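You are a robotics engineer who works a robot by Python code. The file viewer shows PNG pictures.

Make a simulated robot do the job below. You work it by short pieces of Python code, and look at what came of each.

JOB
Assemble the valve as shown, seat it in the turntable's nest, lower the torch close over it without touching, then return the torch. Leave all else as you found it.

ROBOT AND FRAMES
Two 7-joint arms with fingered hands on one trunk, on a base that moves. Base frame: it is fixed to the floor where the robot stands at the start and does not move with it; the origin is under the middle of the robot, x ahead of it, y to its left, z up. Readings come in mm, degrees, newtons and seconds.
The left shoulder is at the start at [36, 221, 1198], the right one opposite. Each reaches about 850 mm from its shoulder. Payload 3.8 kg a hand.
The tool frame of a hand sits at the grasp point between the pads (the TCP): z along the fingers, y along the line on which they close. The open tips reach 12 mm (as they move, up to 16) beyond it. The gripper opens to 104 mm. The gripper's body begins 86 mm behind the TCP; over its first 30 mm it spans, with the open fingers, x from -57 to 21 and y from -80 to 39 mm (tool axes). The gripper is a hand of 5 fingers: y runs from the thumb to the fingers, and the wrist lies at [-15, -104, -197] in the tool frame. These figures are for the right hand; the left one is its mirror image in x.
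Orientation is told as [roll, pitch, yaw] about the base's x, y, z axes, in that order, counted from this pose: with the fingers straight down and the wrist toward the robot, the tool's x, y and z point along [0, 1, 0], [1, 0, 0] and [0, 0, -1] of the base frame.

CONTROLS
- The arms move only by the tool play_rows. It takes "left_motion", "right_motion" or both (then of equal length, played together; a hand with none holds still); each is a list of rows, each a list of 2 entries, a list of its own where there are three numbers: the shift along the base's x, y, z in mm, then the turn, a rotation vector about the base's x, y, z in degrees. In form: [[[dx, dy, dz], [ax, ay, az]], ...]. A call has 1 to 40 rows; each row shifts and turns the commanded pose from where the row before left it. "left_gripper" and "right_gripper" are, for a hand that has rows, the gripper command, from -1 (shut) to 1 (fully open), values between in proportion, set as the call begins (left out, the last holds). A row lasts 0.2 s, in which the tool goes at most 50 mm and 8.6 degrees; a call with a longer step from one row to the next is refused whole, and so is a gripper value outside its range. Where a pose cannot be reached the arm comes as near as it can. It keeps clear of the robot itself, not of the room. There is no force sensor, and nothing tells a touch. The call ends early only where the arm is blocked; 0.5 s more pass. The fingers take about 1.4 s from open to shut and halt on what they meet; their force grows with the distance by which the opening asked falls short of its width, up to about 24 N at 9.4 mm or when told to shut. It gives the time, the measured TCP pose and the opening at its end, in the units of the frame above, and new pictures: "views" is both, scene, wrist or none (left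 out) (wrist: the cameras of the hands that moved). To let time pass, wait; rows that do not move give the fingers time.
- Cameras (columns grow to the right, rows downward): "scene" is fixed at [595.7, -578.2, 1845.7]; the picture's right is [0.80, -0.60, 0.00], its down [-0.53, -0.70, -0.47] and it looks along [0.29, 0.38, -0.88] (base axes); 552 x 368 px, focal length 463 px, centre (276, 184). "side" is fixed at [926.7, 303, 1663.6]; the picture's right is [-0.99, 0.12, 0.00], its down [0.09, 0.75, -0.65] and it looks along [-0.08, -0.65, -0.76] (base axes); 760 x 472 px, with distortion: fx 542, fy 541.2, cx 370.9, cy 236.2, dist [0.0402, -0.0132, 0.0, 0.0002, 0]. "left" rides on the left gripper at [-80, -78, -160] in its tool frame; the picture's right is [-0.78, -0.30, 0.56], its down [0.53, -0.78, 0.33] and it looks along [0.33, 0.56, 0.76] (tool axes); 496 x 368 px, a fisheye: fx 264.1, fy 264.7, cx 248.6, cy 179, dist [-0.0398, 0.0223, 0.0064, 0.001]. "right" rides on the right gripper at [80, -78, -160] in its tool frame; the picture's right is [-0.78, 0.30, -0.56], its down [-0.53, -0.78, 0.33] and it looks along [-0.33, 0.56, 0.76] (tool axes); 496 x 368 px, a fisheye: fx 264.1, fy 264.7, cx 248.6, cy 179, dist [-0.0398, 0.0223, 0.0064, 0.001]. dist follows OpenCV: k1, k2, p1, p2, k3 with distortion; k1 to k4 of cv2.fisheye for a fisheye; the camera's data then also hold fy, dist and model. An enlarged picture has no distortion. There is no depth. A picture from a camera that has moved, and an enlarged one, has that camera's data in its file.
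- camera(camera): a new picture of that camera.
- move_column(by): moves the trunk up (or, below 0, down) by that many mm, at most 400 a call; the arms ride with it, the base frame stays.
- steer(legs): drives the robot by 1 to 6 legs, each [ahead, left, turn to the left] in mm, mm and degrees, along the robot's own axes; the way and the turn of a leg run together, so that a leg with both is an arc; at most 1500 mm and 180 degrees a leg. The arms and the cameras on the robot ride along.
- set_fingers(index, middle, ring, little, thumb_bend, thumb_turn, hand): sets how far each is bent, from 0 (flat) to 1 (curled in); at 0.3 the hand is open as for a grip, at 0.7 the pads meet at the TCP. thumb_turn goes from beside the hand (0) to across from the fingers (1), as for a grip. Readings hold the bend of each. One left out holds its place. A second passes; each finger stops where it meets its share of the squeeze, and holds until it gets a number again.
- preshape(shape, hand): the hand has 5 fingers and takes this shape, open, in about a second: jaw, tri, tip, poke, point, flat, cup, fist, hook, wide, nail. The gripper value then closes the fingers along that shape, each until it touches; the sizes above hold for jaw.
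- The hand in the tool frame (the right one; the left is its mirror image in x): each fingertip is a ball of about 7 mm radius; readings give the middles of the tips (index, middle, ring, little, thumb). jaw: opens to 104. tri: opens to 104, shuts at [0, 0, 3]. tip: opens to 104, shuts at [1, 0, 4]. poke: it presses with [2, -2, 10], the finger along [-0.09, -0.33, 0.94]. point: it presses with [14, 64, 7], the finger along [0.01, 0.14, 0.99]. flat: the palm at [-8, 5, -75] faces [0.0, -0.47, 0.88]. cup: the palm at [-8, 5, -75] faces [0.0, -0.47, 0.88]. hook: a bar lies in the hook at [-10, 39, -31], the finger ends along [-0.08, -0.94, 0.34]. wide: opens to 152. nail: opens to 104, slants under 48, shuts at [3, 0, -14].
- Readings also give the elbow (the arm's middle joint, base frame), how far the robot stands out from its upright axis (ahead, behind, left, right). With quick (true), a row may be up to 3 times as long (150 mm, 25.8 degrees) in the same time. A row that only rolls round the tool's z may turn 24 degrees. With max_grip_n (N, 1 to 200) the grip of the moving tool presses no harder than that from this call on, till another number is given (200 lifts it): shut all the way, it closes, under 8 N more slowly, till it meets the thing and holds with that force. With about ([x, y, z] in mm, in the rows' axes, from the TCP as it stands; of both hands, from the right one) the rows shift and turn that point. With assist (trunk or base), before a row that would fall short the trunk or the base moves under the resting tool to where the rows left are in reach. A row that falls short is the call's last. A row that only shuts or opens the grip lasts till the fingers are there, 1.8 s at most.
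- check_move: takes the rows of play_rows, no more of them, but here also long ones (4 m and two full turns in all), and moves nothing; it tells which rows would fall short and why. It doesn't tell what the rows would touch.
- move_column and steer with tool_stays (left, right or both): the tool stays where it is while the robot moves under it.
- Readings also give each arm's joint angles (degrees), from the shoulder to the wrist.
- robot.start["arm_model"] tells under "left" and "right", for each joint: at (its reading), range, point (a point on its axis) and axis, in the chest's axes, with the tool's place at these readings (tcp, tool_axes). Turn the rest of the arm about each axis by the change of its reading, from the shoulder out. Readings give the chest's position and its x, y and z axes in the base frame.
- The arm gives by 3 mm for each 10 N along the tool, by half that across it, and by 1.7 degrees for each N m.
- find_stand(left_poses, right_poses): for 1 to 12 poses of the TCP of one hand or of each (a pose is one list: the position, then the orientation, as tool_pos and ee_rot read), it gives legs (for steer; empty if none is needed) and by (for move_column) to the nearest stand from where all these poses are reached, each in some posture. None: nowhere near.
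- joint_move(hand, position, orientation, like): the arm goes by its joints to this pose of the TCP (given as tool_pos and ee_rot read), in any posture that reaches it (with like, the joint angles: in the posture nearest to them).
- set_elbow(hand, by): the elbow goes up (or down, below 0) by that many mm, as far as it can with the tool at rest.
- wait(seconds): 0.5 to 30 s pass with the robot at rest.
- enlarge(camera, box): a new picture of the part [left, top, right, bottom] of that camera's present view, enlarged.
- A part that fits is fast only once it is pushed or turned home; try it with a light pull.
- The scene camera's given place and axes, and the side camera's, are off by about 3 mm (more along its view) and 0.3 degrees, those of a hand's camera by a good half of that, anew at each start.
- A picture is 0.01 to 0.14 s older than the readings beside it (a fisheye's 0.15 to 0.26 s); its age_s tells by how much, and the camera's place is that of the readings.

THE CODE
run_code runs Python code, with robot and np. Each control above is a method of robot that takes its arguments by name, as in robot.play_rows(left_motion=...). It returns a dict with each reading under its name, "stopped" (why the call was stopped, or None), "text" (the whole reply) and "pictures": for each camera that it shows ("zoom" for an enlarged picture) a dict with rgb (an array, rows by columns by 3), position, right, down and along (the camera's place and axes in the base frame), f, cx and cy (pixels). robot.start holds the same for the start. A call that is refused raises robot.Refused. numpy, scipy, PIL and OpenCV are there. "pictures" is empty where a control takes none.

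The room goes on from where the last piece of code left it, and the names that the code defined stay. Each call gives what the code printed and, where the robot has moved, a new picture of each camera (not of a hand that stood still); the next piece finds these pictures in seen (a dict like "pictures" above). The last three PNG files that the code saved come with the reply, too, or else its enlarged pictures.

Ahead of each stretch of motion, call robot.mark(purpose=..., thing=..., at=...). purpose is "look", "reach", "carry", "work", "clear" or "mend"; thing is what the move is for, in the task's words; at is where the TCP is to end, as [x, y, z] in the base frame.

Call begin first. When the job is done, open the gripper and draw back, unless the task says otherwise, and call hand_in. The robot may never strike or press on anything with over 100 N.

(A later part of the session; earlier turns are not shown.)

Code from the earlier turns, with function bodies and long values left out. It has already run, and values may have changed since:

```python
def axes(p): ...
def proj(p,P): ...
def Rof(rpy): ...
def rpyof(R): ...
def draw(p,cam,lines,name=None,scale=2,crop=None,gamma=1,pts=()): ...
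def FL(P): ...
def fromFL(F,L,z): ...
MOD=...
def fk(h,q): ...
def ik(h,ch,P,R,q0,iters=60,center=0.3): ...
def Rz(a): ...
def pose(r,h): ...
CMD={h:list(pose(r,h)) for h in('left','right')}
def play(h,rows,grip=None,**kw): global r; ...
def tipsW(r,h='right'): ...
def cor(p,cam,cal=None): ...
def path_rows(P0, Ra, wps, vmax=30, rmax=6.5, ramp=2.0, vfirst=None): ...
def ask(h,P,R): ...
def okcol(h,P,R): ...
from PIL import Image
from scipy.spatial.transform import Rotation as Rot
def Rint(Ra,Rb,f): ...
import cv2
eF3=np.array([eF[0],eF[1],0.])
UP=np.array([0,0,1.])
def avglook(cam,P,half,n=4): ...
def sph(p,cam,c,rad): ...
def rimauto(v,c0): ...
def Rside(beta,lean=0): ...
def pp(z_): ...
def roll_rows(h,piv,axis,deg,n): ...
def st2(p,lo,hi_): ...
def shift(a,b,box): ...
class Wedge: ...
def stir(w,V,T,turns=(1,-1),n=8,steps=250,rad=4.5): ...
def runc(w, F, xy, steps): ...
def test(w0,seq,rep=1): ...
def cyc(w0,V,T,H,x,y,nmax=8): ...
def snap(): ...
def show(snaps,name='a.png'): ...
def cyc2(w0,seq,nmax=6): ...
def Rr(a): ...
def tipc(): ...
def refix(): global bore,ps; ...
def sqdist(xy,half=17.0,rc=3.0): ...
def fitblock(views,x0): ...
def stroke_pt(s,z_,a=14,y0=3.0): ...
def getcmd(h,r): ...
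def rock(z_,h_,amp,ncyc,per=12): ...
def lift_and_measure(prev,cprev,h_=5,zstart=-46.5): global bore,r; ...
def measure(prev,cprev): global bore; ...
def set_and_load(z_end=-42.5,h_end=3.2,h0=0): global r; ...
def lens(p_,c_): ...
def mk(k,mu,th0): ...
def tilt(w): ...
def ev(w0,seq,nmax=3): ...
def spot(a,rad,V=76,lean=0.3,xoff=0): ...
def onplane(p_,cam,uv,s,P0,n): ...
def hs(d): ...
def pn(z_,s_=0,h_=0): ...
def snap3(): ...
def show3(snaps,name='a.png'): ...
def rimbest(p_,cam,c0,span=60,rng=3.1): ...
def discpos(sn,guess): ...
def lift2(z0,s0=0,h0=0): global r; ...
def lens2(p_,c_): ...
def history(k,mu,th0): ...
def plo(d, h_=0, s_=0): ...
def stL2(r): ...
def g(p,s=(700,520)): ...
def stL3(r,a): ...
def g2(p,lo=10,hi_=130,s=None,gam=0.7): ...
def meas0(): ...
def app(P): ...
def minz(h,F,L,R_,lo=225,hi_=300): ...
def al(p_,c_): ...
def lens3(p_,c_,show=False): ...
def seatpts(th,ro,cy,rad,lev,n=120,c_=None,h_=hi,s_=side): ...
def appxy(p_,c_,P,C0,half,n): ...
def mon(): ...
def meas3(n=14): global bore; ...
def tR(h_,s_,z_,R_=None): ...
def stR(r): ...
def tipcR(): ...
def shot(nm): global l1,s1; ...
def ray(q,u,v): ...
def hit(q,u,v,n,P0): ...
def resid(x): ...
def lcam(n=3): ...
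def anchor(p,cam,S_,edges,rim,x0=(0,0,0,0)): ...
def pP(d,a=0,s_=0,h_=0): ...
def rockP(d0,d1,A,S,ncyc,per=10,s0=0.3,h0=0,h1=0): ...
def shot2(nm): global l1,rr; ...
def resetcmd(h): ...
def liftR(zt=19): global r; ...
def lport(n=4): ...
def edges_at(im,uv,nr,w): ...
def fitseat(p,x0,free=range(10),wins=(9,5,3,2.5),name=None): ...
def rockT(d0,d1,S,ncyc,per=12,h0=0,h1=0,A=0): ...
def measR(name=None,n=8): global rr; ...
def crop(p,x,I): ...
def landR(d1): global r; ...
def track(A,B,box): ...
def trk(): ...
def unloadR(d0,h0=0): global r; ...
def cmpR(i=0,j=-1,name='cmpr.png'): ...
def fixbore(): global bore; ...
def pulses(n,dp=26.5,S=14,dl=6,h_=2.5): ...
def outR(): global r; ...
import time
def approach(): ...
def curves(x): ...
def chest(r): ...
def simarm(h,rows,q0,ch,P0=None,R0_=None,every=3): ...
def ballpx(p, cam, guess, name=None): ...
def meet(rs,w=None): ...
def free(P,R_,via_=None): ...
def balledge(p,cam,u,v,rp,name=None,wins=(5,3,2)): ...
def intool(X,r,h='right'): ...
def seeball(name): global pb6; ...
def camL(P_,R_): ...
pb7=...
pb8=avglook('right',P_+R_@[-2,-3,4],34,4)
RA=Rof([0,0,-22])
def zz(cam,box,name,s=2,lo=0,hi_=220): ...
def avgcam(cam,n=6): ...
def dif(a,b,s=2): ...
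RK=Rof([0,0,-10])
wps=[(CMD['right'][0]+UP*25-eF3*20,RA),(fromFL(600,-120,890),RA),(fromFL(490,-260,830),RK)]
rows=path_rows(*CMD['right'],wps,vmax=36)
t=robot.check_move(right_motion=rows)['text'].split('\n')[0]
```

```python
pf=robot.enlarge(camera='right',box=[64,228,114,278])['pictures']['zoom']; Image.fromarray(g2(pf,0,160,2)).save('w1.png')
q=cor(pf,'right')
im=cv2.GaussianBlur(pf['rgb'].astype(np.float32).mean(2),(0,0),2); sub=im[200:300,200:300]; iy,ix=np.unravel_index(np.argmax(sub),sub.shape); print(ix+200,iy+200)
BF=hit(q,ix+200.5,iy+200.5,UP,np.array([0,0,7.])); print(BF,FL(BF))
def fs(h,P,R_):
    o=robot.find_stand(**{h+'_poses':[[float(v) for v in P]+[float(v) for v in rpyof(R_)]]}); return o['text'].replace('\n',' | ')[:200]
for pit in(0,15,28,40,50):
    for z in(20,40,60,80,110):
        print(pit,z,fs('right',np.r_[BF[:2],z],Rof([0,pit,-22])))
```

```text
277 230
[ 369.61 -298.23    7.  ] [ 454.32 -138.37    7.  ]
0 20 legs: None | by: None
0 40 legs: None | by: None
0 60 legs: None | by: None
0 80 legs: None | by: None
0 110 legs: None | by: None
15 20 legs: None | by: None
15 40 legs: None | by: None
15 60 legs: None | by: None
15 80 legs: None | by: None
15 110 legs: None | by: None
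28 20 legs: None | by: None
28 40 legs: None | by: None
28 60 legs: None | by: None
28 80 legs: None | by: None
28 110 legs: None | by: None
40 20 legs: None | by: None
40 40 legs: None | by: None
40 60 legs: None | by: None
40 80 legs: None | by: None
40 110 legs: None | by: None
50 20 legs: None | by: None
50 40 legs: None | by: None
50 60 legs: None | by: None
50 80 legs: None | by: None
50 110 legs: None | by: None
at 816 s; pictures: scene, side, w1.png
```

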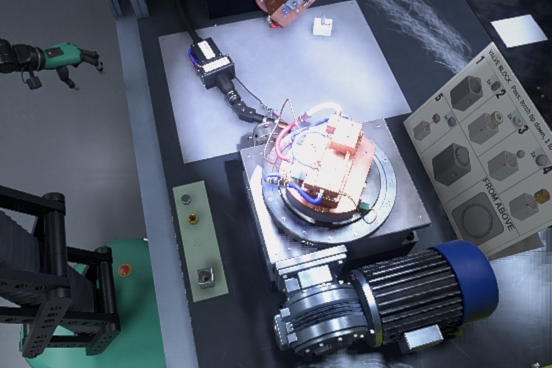

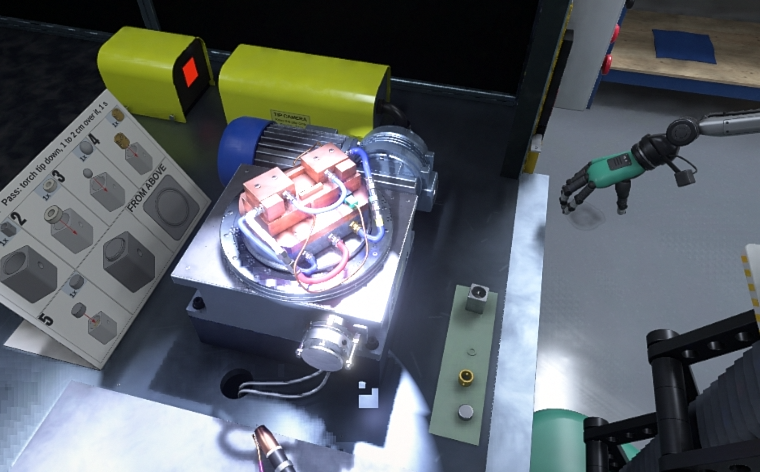

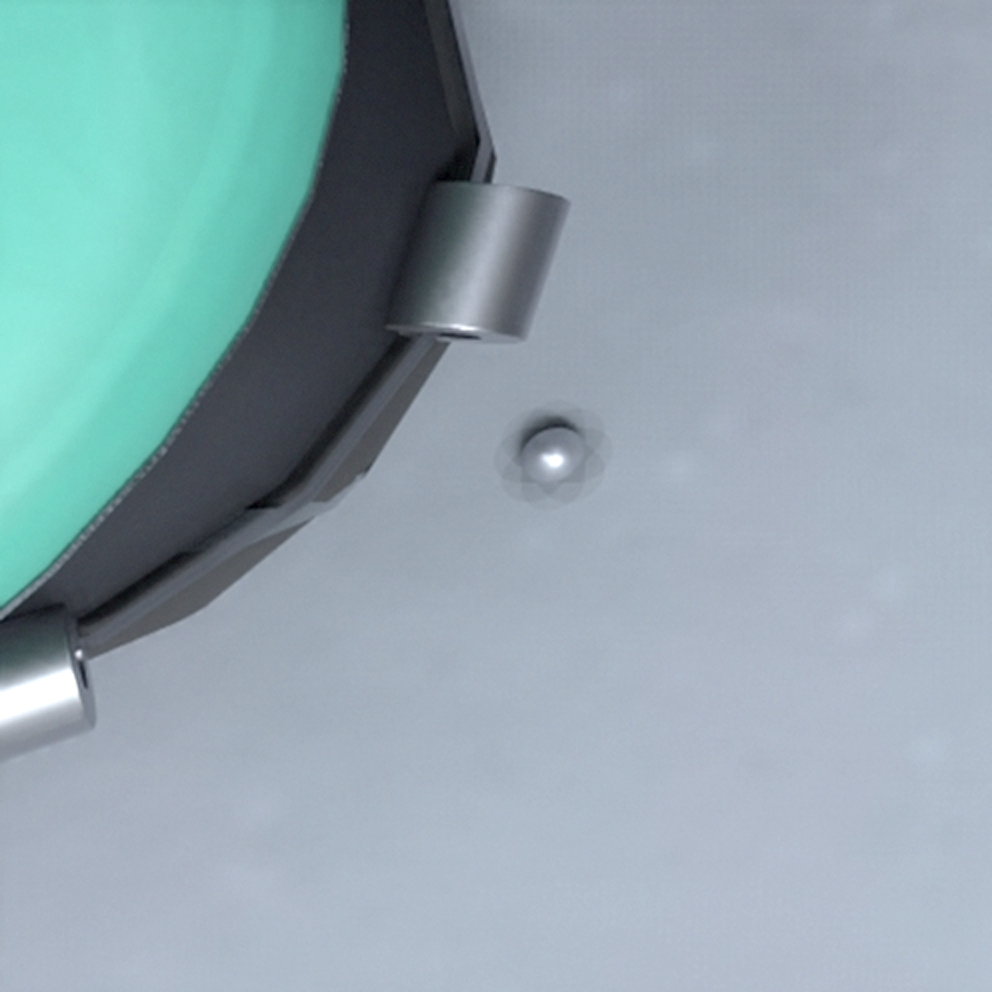

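```python
from scipy.optimize import minimize
m=MOD['right']; sh=m['pt'][1]
def far(pt_tool):
    best=None
    for q0 in([0,10,0,10,0,0,0],[10,20,-40,20,40,-20,0],[10,20,40,20,-40,20,50]):
        f=lambda q:-np.linalg.norm((lambda o:o[0]+o[1]@pt_tool)(fk('right',q))-sh)
        s=minimize(f,q0,bounds=m['rng'],method='L-BFGS-B')
        if best is None or s.fun<best.fun: best=s
    return round(-best.fun,1),np.round(best.x)
for nm,pt in(('tcp',[0,0,0]),('pinch',[0,0,4]),('point',[14,63,0]),('jawopen middle',[-11,59,4]),('wide',[-11,83,-13])): print(nm,far(np.array(pt,float)))
def lowest(h,F,L,R_,lo=0,hi_=330):
    ok=lambda z:okcol(h,np.array(fromFL(F,L,z)),R_)
    if ok(hi_)=='-': return None
    while hi_-lo>3:
        mid=(lo+hi_)/2
        if ok(mid)=='-': lo=mid
        else: hi_=mid
    return round(hi_),ok(hi_)
for (F,L) in((454,-200),(400,-230),(350,-200),(560,-130)):
    print(F,L,[(yaw,pit,lowest('right',F,L,Rz(yaw-22)@Rof([0,pit,0]))) for yaw in(0,90) for pit in(15,28,40)])
print(robot.start.keys())
```

```text
tcp (np.float64(846.4), array([  0.,  10.,   0.,  11., -11.,   5., -17.]))
pinch (np.float64(850.0), array([ 22.,  36., -10.,  11.,  19.,   5., -31.]))
point (np.float64(883.1), array([ 23.,  14.,   2.,  11.,   7., -12.,  67.]))
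jawopen middle (np.float64(882.0), array([ 0., 10.,  0., 11., -8., -7.,  3.]))
wide (np.float64(885.6), array([  0.,  10.,   0.,  11.,  -3., -14.,   4.]))
454 -200 [(0, 15, (111, '-350.0')), (0, 28, (106, '-350.0')), (0, 40, (113, '-350.0')), (90, 15, (121, '-350.0')), (90, 28, (101, '-350.0')), (90, 40, (98, '-350.0'))]
400 -230 [(0, 15, (126, '-350.0')), (0, 28, (116, '-350.0')), (0, 40, (119, '-350.0')), (90, 15, (131, '-350.0')), (90, 28, (111, '-350.0')), (90, 40, (103, '-350.0'))]
350 -200 [(0, 15, (126, '-350.0')), (0, 28, (111, '-350.0')), (0, 40, (111, '-350.0')), (90, 15, (126, '-350.0')), (90, 28, (258, '-300.0')), (90, 40, (273, '-250.0'))]
560 -130 [(0, 15, (101, '-350.0')), (0, 28, (101, '-350.0')), (0, 40, (119, '-350.0')), (90, 15, (116, '-350.0')), (90, 28, (103, '-350.0')), (90, 40, (103, '-350.0'))]
dict_keys(['stopped', 'text', 'clock', 'left_tool_pos', 'left_ee_rot', 'left_finger_gap', 'left_shape', 'left_bend', 'left_fingertips', 'left_joint angles', 'left_elbow', 'right_tool_pos', 'right_ee_rot', 'right_finger_gap', 'right_shape', 'right_bend', 'right_fingertips', 'right_joint angles', 'right_elbow', 'trunk travel left (down, up)', 'robot x, y, heading', 'stands out', 'chest position', 'chest axes', 'pictures', 'arm_model'])
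at 816 s; pictures: scene, side
```

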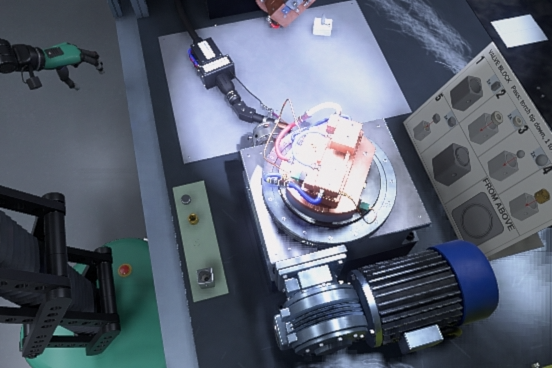

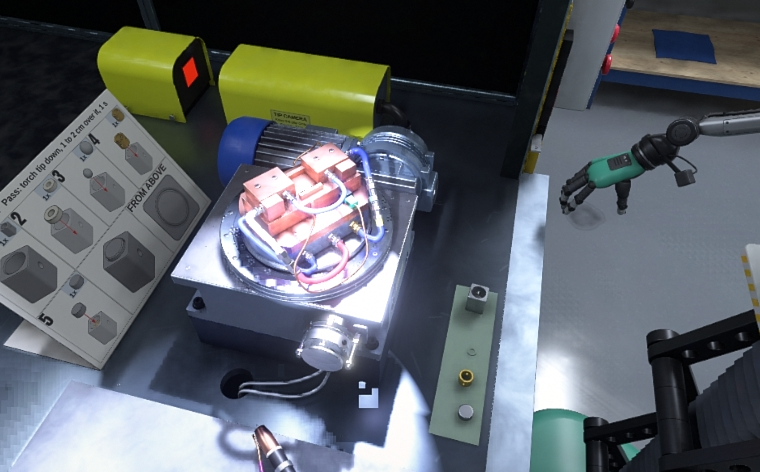

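```python
t0=time.time()
S0=np.array([310+150,171-221.])
for dr in(10,-20,-50,-80,-110):
    u=np.array([np.cos(np.radians(dr)),np.sin(np.radians(dr))]); out=[]
    for dy in(0,-45,45):
        R_=Rz(dr+dy-22)@Rof([0,22,0]); lo,hi_=40,220
        ok=lambda d:okcol('right',fromFL(*(S0+u*d),122),R_)!='-'
        good=[d for d in(80,100,120,140,160) if ok(d)]
        out.append((dy,good))
    print(dr,out,round(time.time()-t0))
```

```text
10 [(0, [140, 160]), (-45, [160]), (45, [100, 120, 140, 160])] 9
-20 [(0, [100, 120, 140, 160]), (-45, [120, 140, 160]), (45, [80, 100, 120, 140, 160])] 16
-50 [(0, [100, 120, 140, 160]), (-45, [80, 100, 120, 140, 160]), (45, [80, 100, 120, 140, 160])] 25
-80 [(0, [100, 120, 140, 160]), (-45, [80, 100, 120, 140, 160]), (45, [100, 120, 140, 160])] 32
-110 [(0, [120, 140, 160]), (-45, [120, 140, 160]), (45, [140, 160])] 41
at 816 s; pictures: scene, side
```

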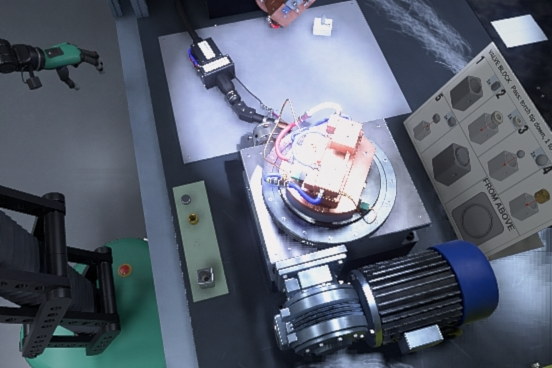

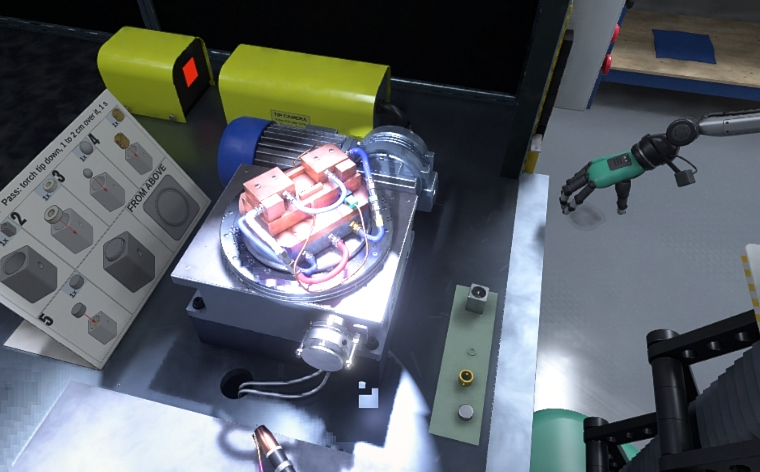

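```python
robot.mark(purpose='mend',thing='fallen steel ball',at=[float(v) for v in BF+UP*10])
r=robot.steer(legs=[[-110,6,0]]); print(r['stopped'],r['robot x, y, heading'],r['stands out'])
resetcmd('left'); resetcmd('right')
pf=avglook('right',BF,22,4); Image.fromarray(g2(pf,0,160,2)).save('w2.png'); print(FL(CMD['right'][0]),FL(CMD['left'][0]))
```

```text
None [250.6, 87.0, -21.5] [290.0, 355.0, 546.0, 525.0]
[ 385.43 -254.75  831.6 ] [384.48 666.97 849.3 ]
at 818 s; pictures: scene, right, left, side, w2.png
```

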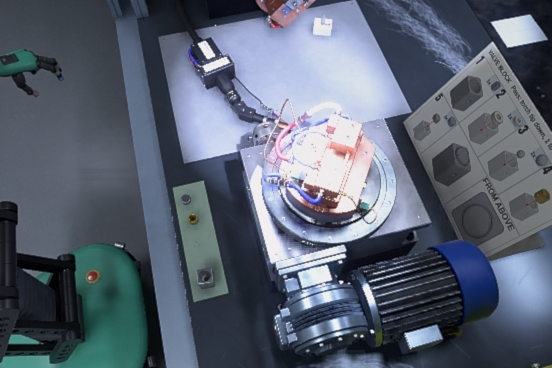

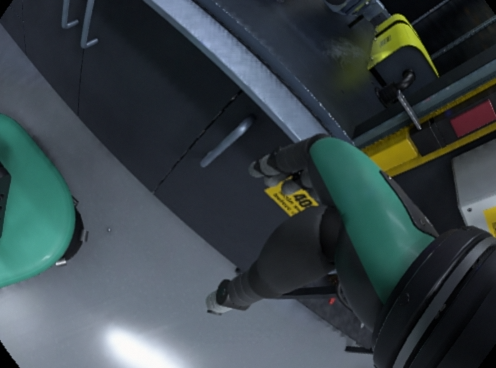

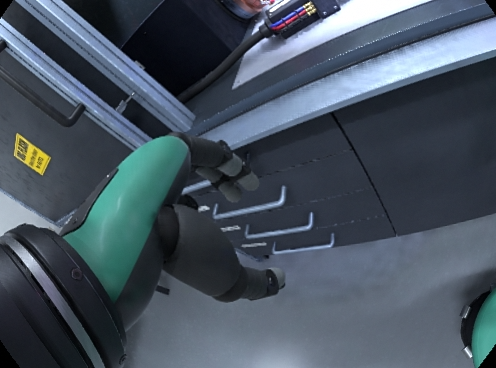

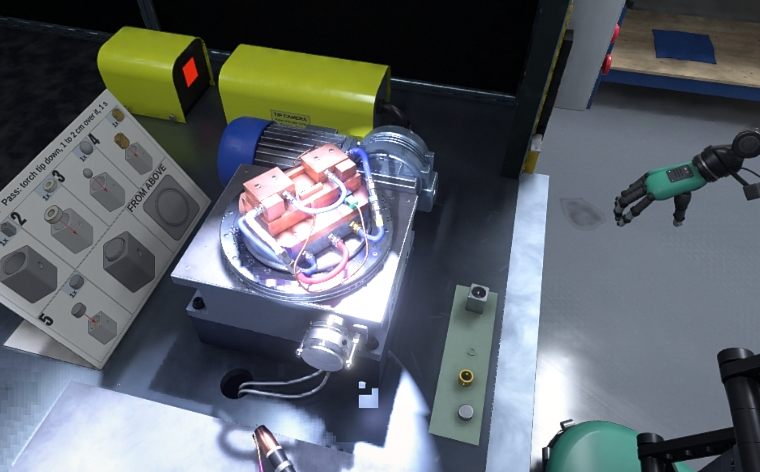

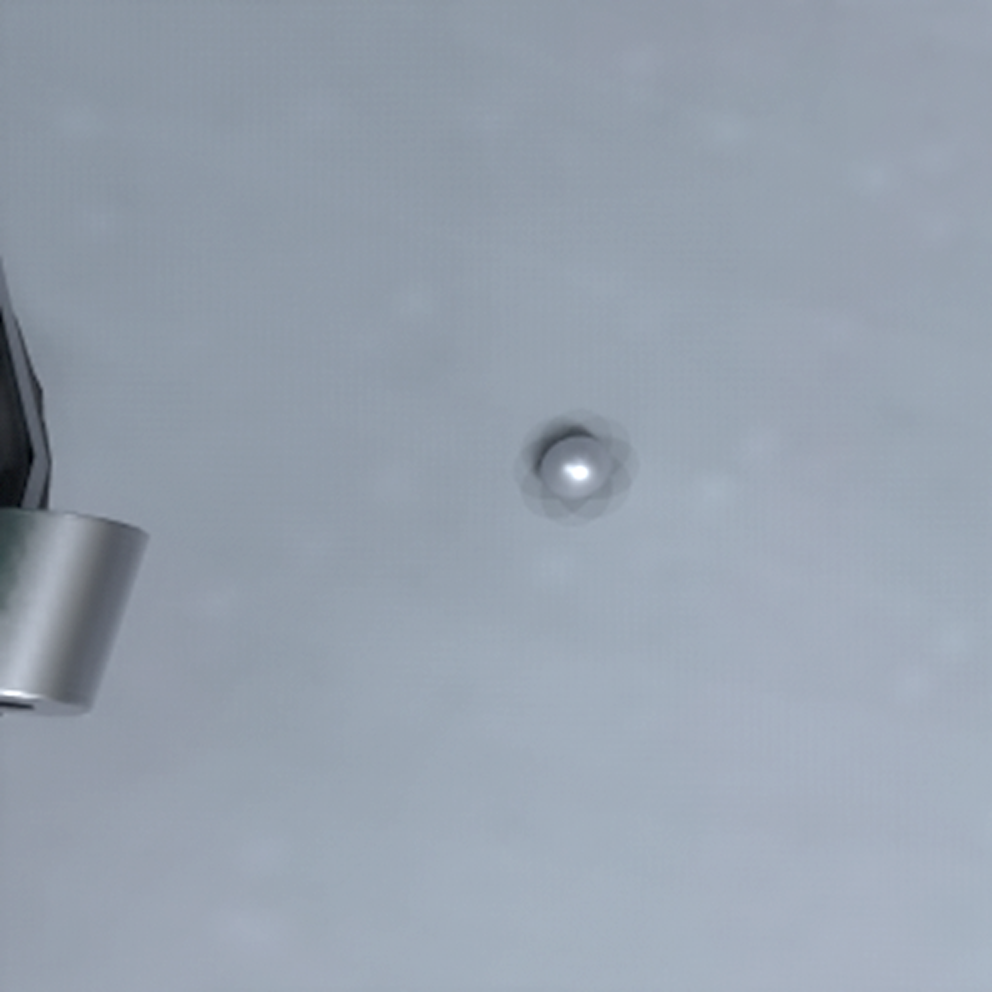

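```python
r=robot.move_column(by=-400); print(r['text'])
resetcmd('left'); resetcmd('right')
ch=chest(r); SH=ch[0]+ch[1]@MOD['right']['pt'][1]; print('shoulder',FL(SH),'ball',FL(BF),'dist',np.linalg.norm(SH-BF),'bow',np.degrees(np.arcsin(-ch[1][2,0])))
```

```text
clock: 823.4
left_tool_pos: [603.4, 475.8, 453.4]
left_ee_rot: [0.1, -14.1, 0.5]
left_finger_gap: 64.3
left_shape: tri
left_bend: [0.45, 0.46, 0.95, 0.96, 0.45, 0.99]
left_fingertips: [[-8.8, 38.8, 3.8], [9.5, 39.5, 4.0], [25.2, -6.7, -55.3], [37.0, -8.6, -62.4], [0.1, -39.6, 2.8]]
left_joint angles: [-65.7, 17.4, 35.7, 121.6, 28.8, 11.6, 24.2]
left_elbow: [257.3, 436.5, 879.3]
right_tool_pos: [262.1, -380.1, 436.4]
right_ee_rot: [0.5, 0.0, -10.1]
right_finger_gap: 97.5
right_shape: wide
right_bend: [0.32, 0.32, 0.32, 0.32, 0.33, 0.98]
right_fingertips: [[6.4, 56.0, 3.5], [-10.6, 57.6, 4.3], [-26.7, 56.6, 0.3], [-42.7, 54.5, -17.8], [-0.1, -57.1, 1.3]]
right_joint angles: [-50.5, 8.0, 45.9, 122.3, 97.8, -42.8, -75.2]
right_elbow: [27.2, -124.8, 810.3]
right hand out of reach, approached as far as the arm can: row 1
trunk travel left (down, up): [0.0, 456.0]
robot x, y, heading: [250.7, 86.9, -21.5]
stands out: [388.0, 355.0, 546.0, 523.0]
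chest position: [363.9, 47.1, 893.5]
chest axes: [[0.8022, -0.3144, -0.5076], [0.3649, 0.931, 0.0], [0.4726, -0.1852, 0.8616]]
shoulder [356.39 -40.88 873.61] ball [ 454.32 -138.37    7.  ] dist 877.5544700329732 bow 30.504098766368404
at 823 s; pictures: scene, right, left, side
```

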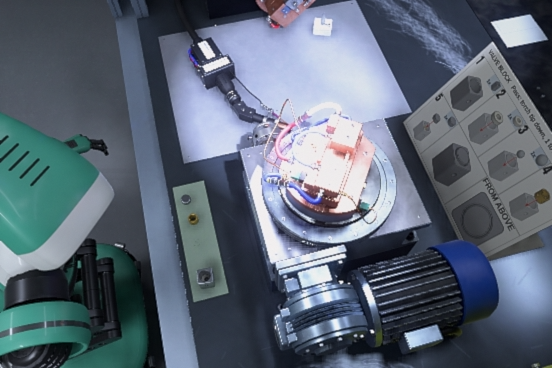

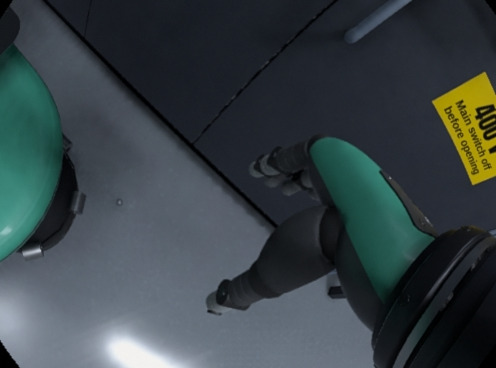

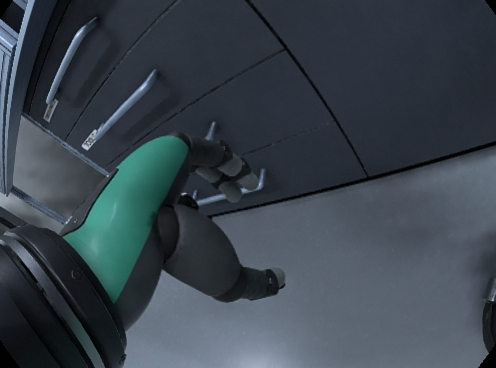

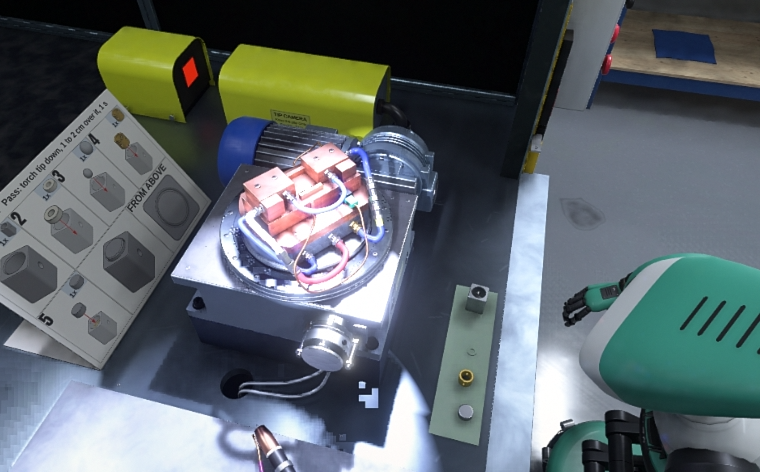

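```python
o,d,rp,D=balledge(pb8,'right',257,267,65,'b8e.png',wins=(4,3,2,1.5)); 
A=axes(pb8); print('ball in cam now/before',np.round(A@(d*D),1))
o,d,rp,D=balledge(pb7,'right',261,247,65,None,wins=(3,2,1.5)); print(np.round(axes(pb7)@(d*D),1))
robot.mark(purpose='mend',thing='fallen steel ball',at=[float(v) for v in BF+UP*30])
for s in('cup','flat'):
    r=robot.preshape(shape=s,hand='right'); r=robot.wait(seconds=0.6); print(s,r['right_fingertips'],r['right_bend'])
    P_,R_=pose(r,'right'); p_=avglook('right',P_+R_@[-10,90,-40],55,1); Image.fromarray(g2(p_,0,140,1.5)).save('sh_'+s+'.png')
```

```text
ball in cam now/before [ -6.5  42.6 197.2]
[ -6.7  41.6 196.7]
cup [[19.2, 96.7, -25.0], [-9.2, 110.6, -24.0], [-38.1, 100.2, -28.2], [-63.5, 75.2, -37.4], [53.2, 40.4, -34.7]] [0.0, 0.0, 0.0, 0.0, 0.74, 0.25]
flat [[11.3, 95.5, -25.9], [-10.6, 106.0, -19.0], [-33.1, 97.8, -24.0], [-54.1, 74.8, -36.0], [41.3, 56.6, -46.6]] [0.0, 0.0, 0.0, 0.0, 0.32, 0.0]
at 826 s; pictures: scene, side, b8e.png, sh_cup.png, sh_flat.png
```

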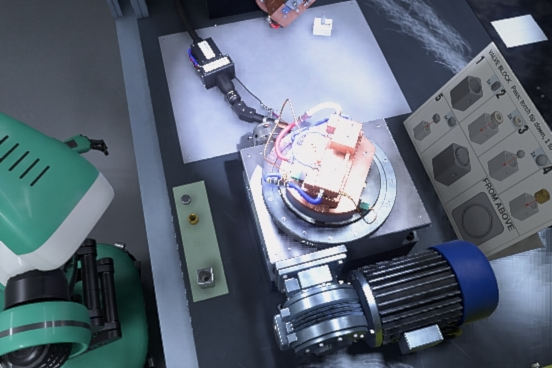

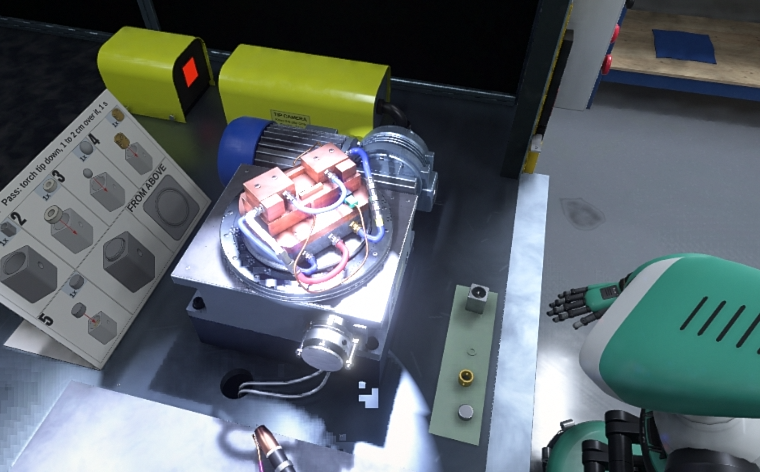

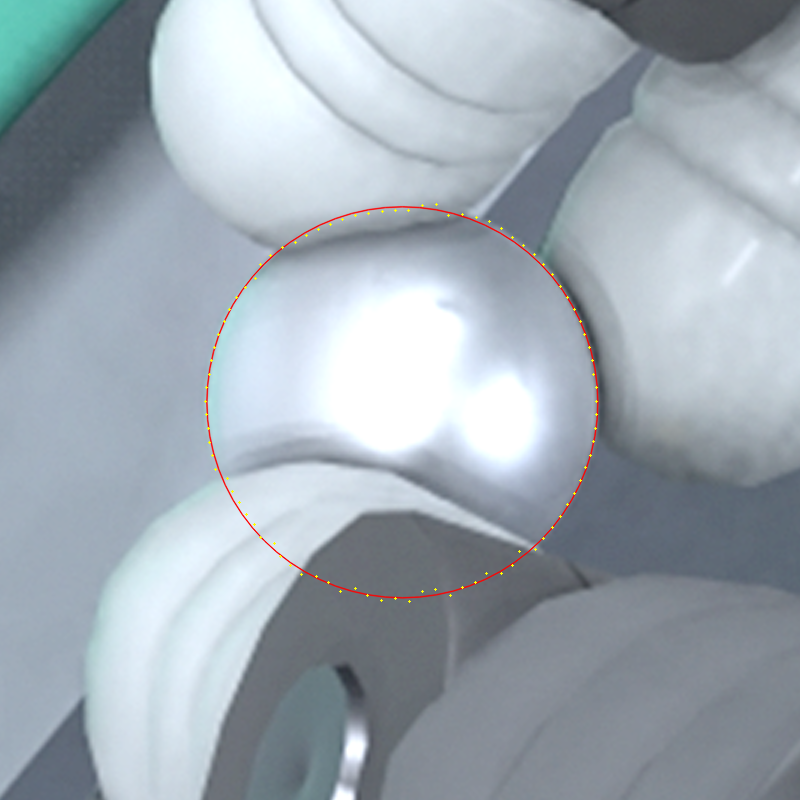

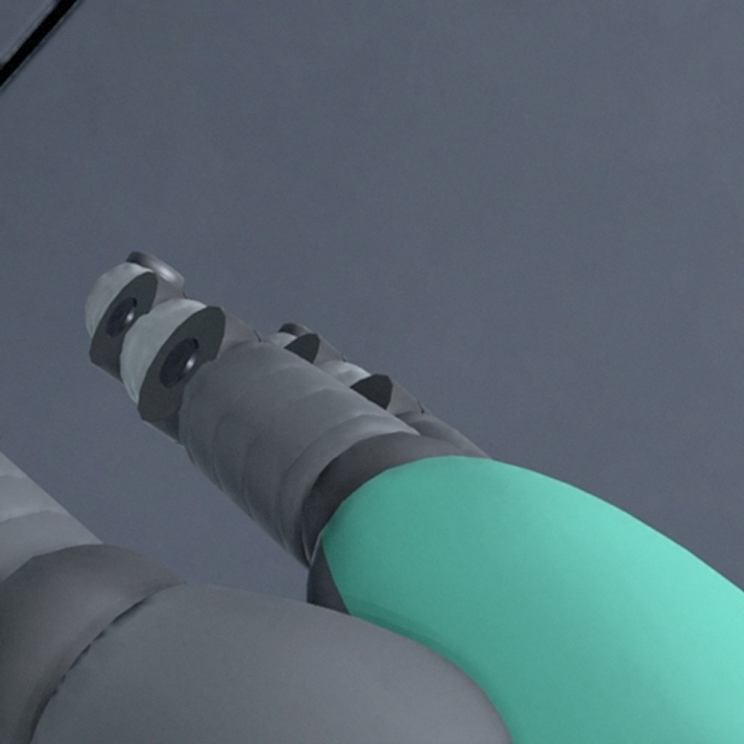

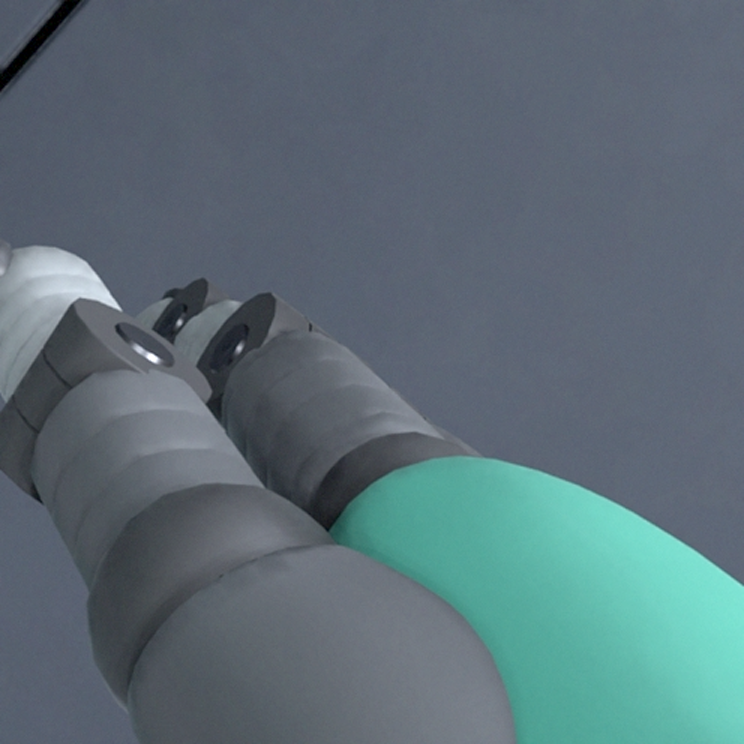

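```python
def tipshot(name):
    P_,R_=pose(r,'right'); p_=avglook('right',P_+R_@[0,66,-10],32,2); Image.fromarray(g2(p_,0,140,1.5)).save(name)
r=robot.preshape(shape='point',hand='right'); print(r['right_fingertips'],r['right_bend'])
r=robot.set_fingers(hand='right',middle=0.2,thumb_bend=0.4,thumb_turn=1); r=robot.wait(seconds=0.6); print(r['right_fingertips'],r['right_bend']); tipshot('sh1.png')
r=robot.set_fingers(hand='right',index=0.28); print(r['right_fingertips'],r['right_bend']); tipshot('sh2.png')
```

```text
[[14.3, 66.0, -1.5], [-9.9, -8.1, -51.3], [-24.7, -10.9, -56.5], [-37.7, -10.0, -62.1], [18.3, 32.4, -25.4]] [0.26, 0.96, 0.96, 0.96, 0.96, 0.59]
[[13.3, 61.4, -0.2], [-11.1, -7.0, -43.6], [-24.9, -9.8, -62.0], [-36.6, -9.8, -66.8], [15.6, 1.1, -0.7]] [0.29, 0.92, 1.0, 0.99, 0.84, 0.9]
[[6.3, 61.6, 2.3], [-9.6, -2.7, -35.6], [-24.9, -9.8, -62.0], [-36.6, -9.8, -66.8], [7.0, -14.2, 3.9]] [0.29, 0.87, 1.0, 1.0, 0.67, 0.98]
at 831 s; pictures: scene, right, side, sh1.png, sh2.png
```

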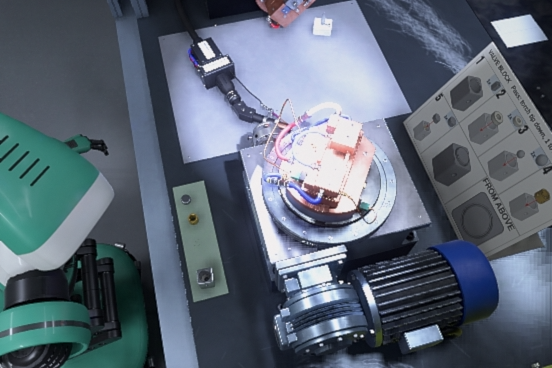

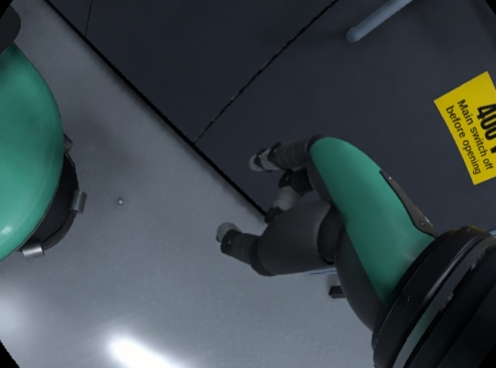

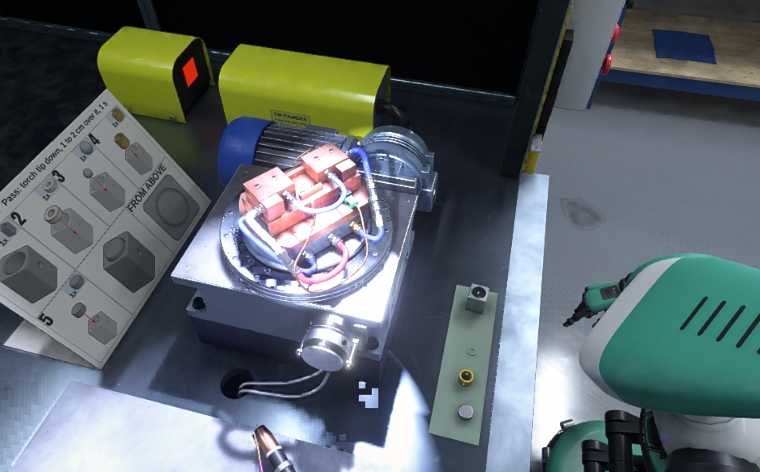

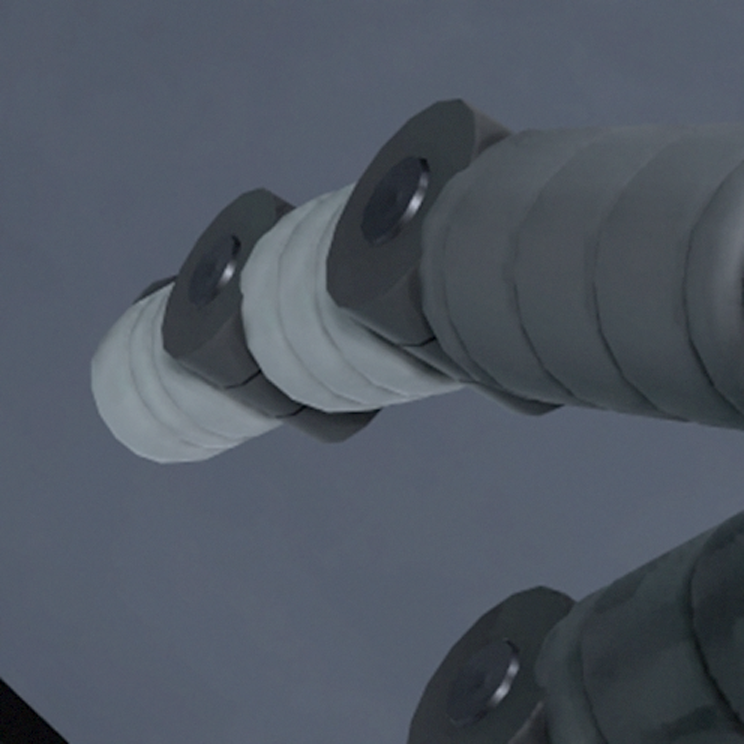

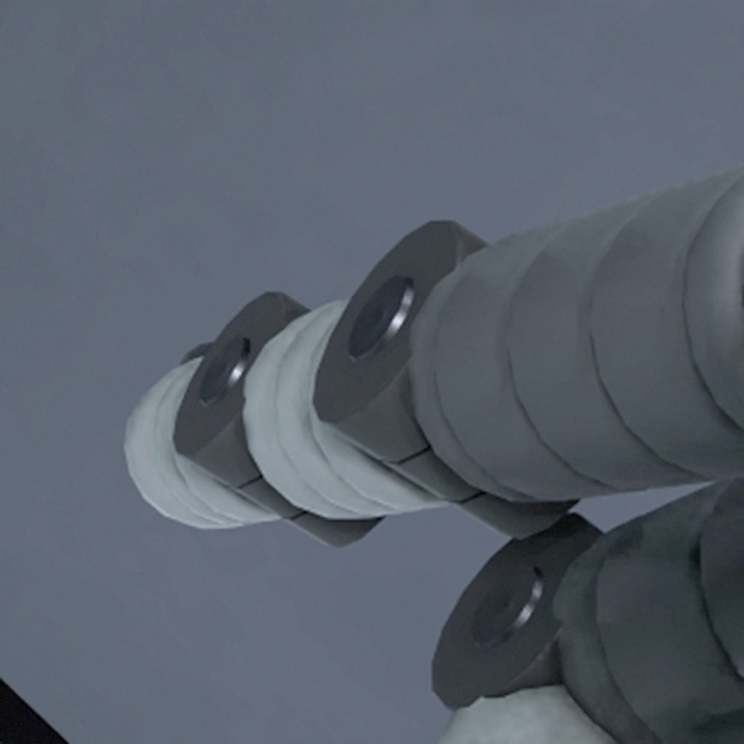

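```python
pf=avglook('right',BF,22,4); q=cor(pf,'right'); u,v=proj(q,BF)[0]
im=cv2.GaussianBlur(pf['rgb'].astype(np.float32).mean(2),(0,0),2); iy,ix=np.unravel_index(np.argmax(im[150:350,150:350]),(200,200))
BF=hit(q,ix+150.5,iy+150.5,UP,np.array([0,0,7.])); print('ball',BF,FL(BF))
def scis(psi,t,I=np.array([10.2,62,1.]),M=np.array([-10.7,77,-9.]),roll=0):
    B=(I+M)/2; d=(I-M)/np.linalg.norm(I-M); a=B-np.array([-15,-104,-197.]); a-=(a@d)*d; a/=np.linalg.norm(a); e=np.cross(a,d)
    g_=np.cos(np.radians(t))*a+np.sin(np.radians(t))*e; e2=np.cross(g_,d)
    dw=Rz(psi-21.96)@np.array([1.,0,0]); W=np.c_[dw,np.cross(-UP,dw),-UP]
    R_=W@np.c_[d,e2,g_].T
    if roll: R_=Rot.from_rotvec(np.radians(roll)*W[:,1]).as_matrix()@R_
    return R_,B
ch=chest(r)
for psi in range(0,360,30):
    out=[]
    for t in(-10,-5,0,5,10):
        R_,B=scis(psi,t); P_=BF-R_@B
        best=min((ik('right',ch,P_,R_,q0,iters=80)[1] for q0 in([30,10,0,20,0,0,0],[30,10,-60,20,60,0,-60],[30,10,60,20,60,0,60])))
        a=ask('right',P_,R_); tag='OK' if 'every row' in a else 'post' if 'another posture' in a else 'body' if 'body' in a else 'str' if 'stretched' in a else 'lim'
        out.append(f'{best:.1f}/{tag}')
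    R_,B=scis(psi,0); print(psi,np.round(rpyof(R_)),'cam',np.round(FL(BF-R_@B+R_@[80,-78,-160])),out)
```

```text
ball [ 375.92 -297.81    7.  ] [ 460.02 -135.62    7.  ]
0 [  -7.   40. -157.] cam [ 544. -191.  213.] ['0.8/post', '0.0/OK', '2.0/OK', '7.2/OK', '15.8/str']
30 [  -7.   40. -127.] cam [ 561. -142.  213.] ['0.0/post', '0.0/OK', '0.7/OK', '7.4/OK', '16.6/str']
60 [ -7.  40. -97.] cam [550. -90. 213.] ['0.0/OK', '0.0/OK', '0.0/OK', '6.2/OK', '15.7/str']
90 [ -7.  40. -67.] cam [516. -51. 213.] ['0.0/OK', '0.0/OK', '0.0/OK', '2.7/OK', '12.2/str']
120 [ -7.  40. -37.] cam [466. -35. 213.] ['0.0/OK', '0.0/OK', '0.0/OK', '0.0/OK', '6.1/OK']
150 [-7. 40. -7.] cam [415. -45. 213.] ['4.4/post', '0.0/OK', '0.0/OK', '0.0/OK', '0.2/OK']
180 [-7. 40. 23.] cam [376. -80. 213.] ['17.4/str', '2.4/OK', '0.0/OK', '0.0/OK', '0.0/OK']
210 [-7. 40. 53.] cam [ 359. -130.  213.] ['23.5/str', '5.1/OK', '0.0/OK', '0.0/OK', '0.0/OK']
240 [-7. 40. 83.] cam [ 370. -181.  213.] ['21.4/str', '6.8/str', '0.6/OK', '0.0/OK', '0.0/OK']
270 [ -7.  40. 113.] cam [ 404. -220.  213.] ['25.2/str', '7.2/OK', '1.9/OK', '0.0/OK', '0.0/OK']
300 [ -7.  40. 143.] cam [ 454. -237.  213.] ['20.0/lim', '5.6/lim', '2.7/post', '2.5/post', '5.6/post']
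330 [ -7.  40. 173.] cam [ 505. -226.  213.] ['6.4/body', '3.1/post', '2.7/OK', '6.0/OK', '16.2/str']
at 831 s; pictures: scene, side, 3361_zoom.png, 3363_zoom.png, 3365_zoom.png
```

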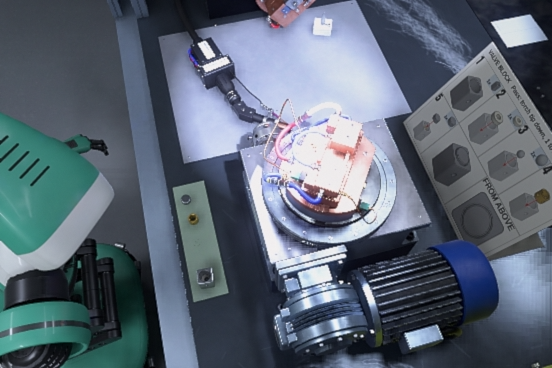

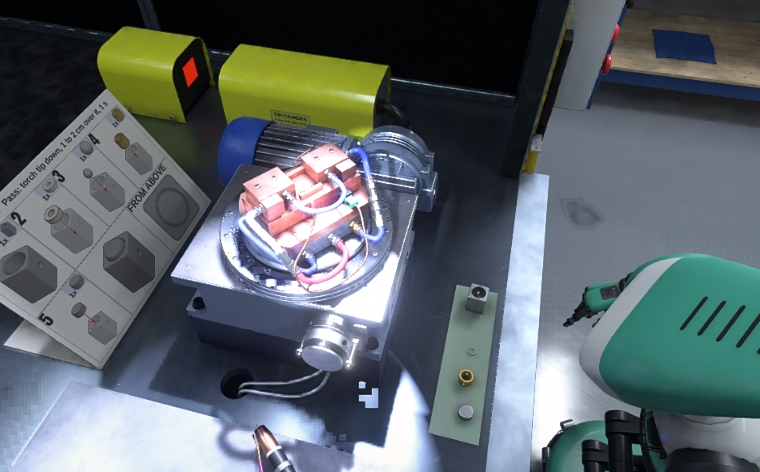

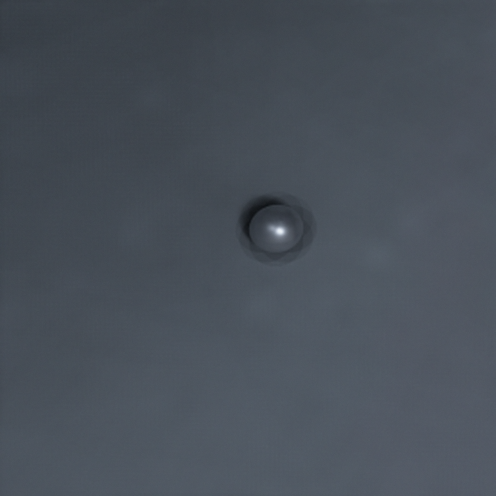

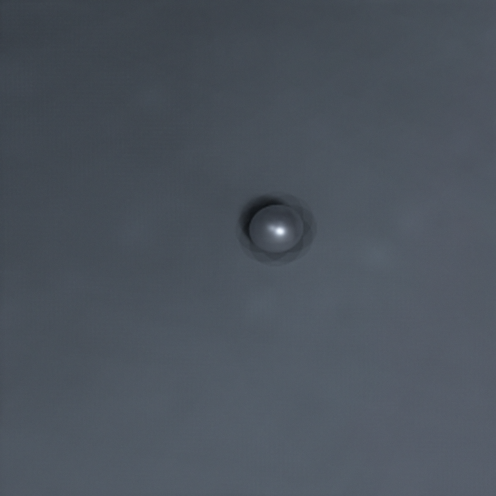

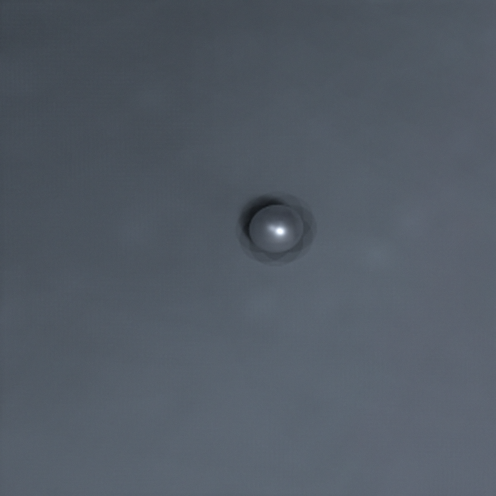

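```python
RS,BS=scis(160,1)
tgt=BF+UP*40-RS@BS
wps=[(fromFL(420,-210,260),Rint(CMD['right'][1],RS,0.6)),(tgt+UP*50,RS),(tgt,RS)]
rows=path_rows(*CMD['right'],wps,vmax=32)
t=robot.check_move(right_motion=rows)['text'].split('\n')[0]; print(t,len(rows),rpyof(RS))
if 'every row' in t:
    robot.mark(purpose='mend',thing='fallen steel ball',at=[float(v) for v in tgt])
    r=robot.preshape(shape='point',hand='right')
    r=play('right',rows[:3],max_grip_n=24)
    r=robot.set_fingers(hand='right',middle=0.19,thumb_bend=0.45,thumb_turn=1); print(r['right_fingertips'],r['right_bend'])
    r=play('right',rows[3:]); print(r['right_bend'],FL(r['right_elbow']))
    P_,R_=pose(r,'right'); p_=avglook('right',P_+R_@BS-UP*15,45,4)
    tw=tipsW(r); draw(p_,'right',[sph(p_,'right',BF,7),sph(p_,'right',tw[0],7),sph(p_,'right',tw[1],7)],name='sh3.png',scale=2,gamma=0.6)
```

```text
every row is in reach 14 [-8.06 40.55  2.38]
t 832.4 stop None | cmd [ 283.38 -375.56  377.36] [-1.8   7.87 -7.29] | read [ 282.2 -375.2  376. ] [-1.8, 8.0, -7.3] gap 96.0
 tips [[14.5, 61.6, -0.4], [-9.9, -6.6, -57.9], [-24.9, -9.8, -62.0], [-37.0, -8.8, -67.0], [17.1, 29.5, -26.9]] q [-44.8, 16.7, 35.1, 118.9, 75.1, -36.4, -58.7]
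[[14.5, 61.6, -0.4], [-9.1, 0.6, -29.9], [-24.9, -9.8, -62.0], [-37.6, -10.0, -66.9], [2.1, -32.5, 4.2]] [0.29, 0.83, 1.0, 1.0, 0.43, 1.0]
t 836.4 stop None | cmd [ 320.58 -300.42   89.14] [-8.06 40.55  2.38] | read [ 320.  -300.2   90.9] [-8.3, 40.6, 2.3] gap 88.7
 tips [[14.5, 61.6, -0.4], [-10.2, 65.0, 0.0], [-24.9, -9.8, -62.0], [-37.5, -10.1, -67.0], [-0.4, -39.9, 3.4]] q [9.9, 12.4, -4.5, 56.4, 4.4, -35.8, -24.1]
[0.29, 0.27, 1.0, 1.0, 0.58, 0.98] [ 284.09 -105.84  589.3 ]
at 836 s; pictures: scene, right, side, sh3.png
```

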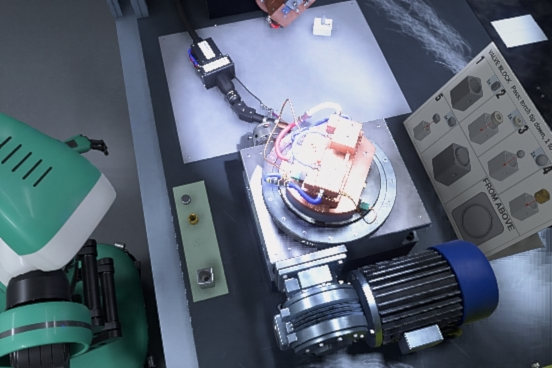

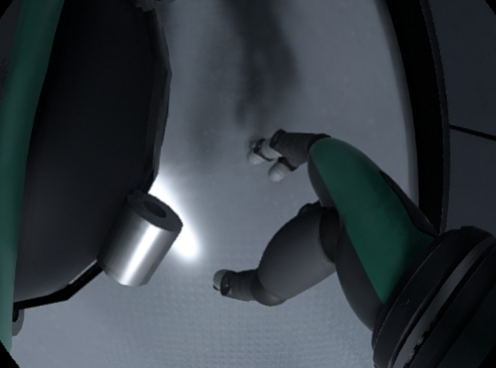

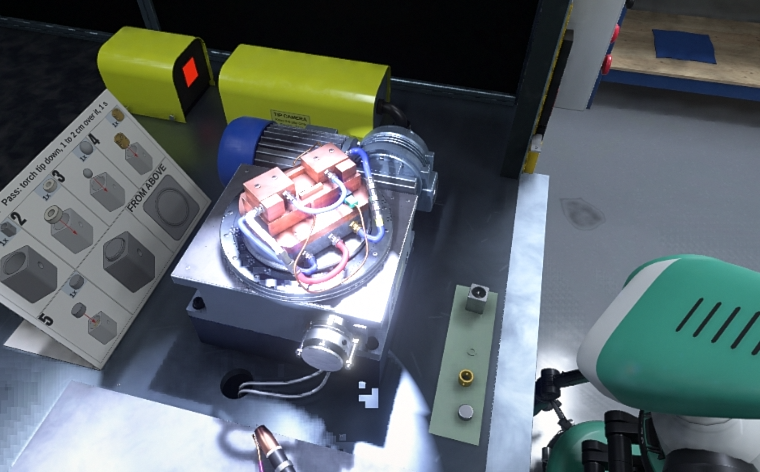

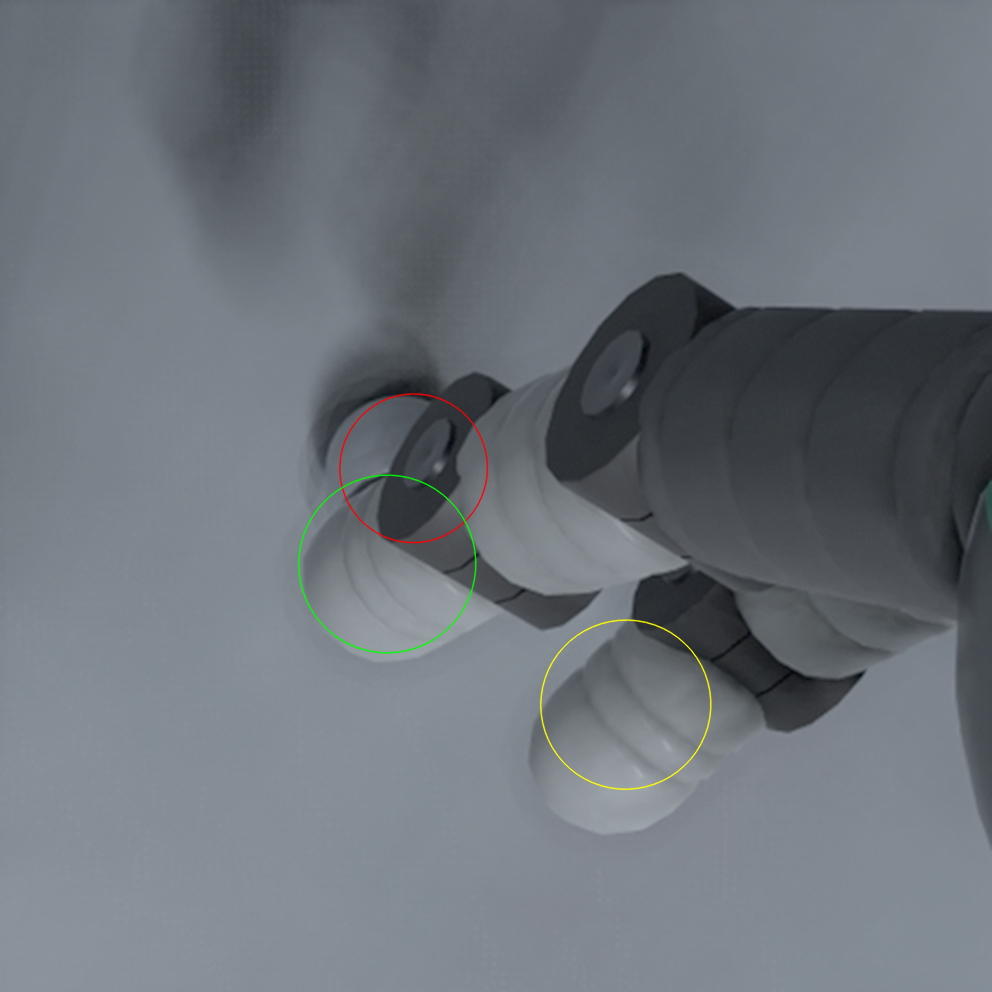

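```python
r=robot.wait(seconds=0.5); print(r['right_fingertips'],r['right_bend'],r['right_tool_pos'],r['right_ee_rot'])
P_,R_=pose(r,'right'); p_=avglook('right',P_+R_@BS-UP*15,40,6); pA=p_
tw=tipsW(r); print(np.round(tw[:2],1),np.linalg.norm(tw[0]-tw[1]))
draw(p_,'right',[sph(p_,'right',BF,7),sph(p_,'right',tw[0],7),sph(p_,'right',tw[1],7)],name='sh4.png',scale=2.4,gamma=0.6)
```

```text
[[14.5, 61.6, -0.4], [-10.5, 72.7, 0.2], [-24.9, -9.8, -62.0], [-37.5, -10.1, -67.0], [-0.4, -39.9, 3.4]] [0.29, 0.22, 1.0, 1.0, 0.58, 0.98] [320.0, -300.2, 90.6] [-8.3, 40.6, 2.4]
[[ 365.  -283.9   49.2]
 [ 376.4 -308.3   44.3]] 27.360007309940556
at 837 s; pictures: scene, side, sh4.png
```

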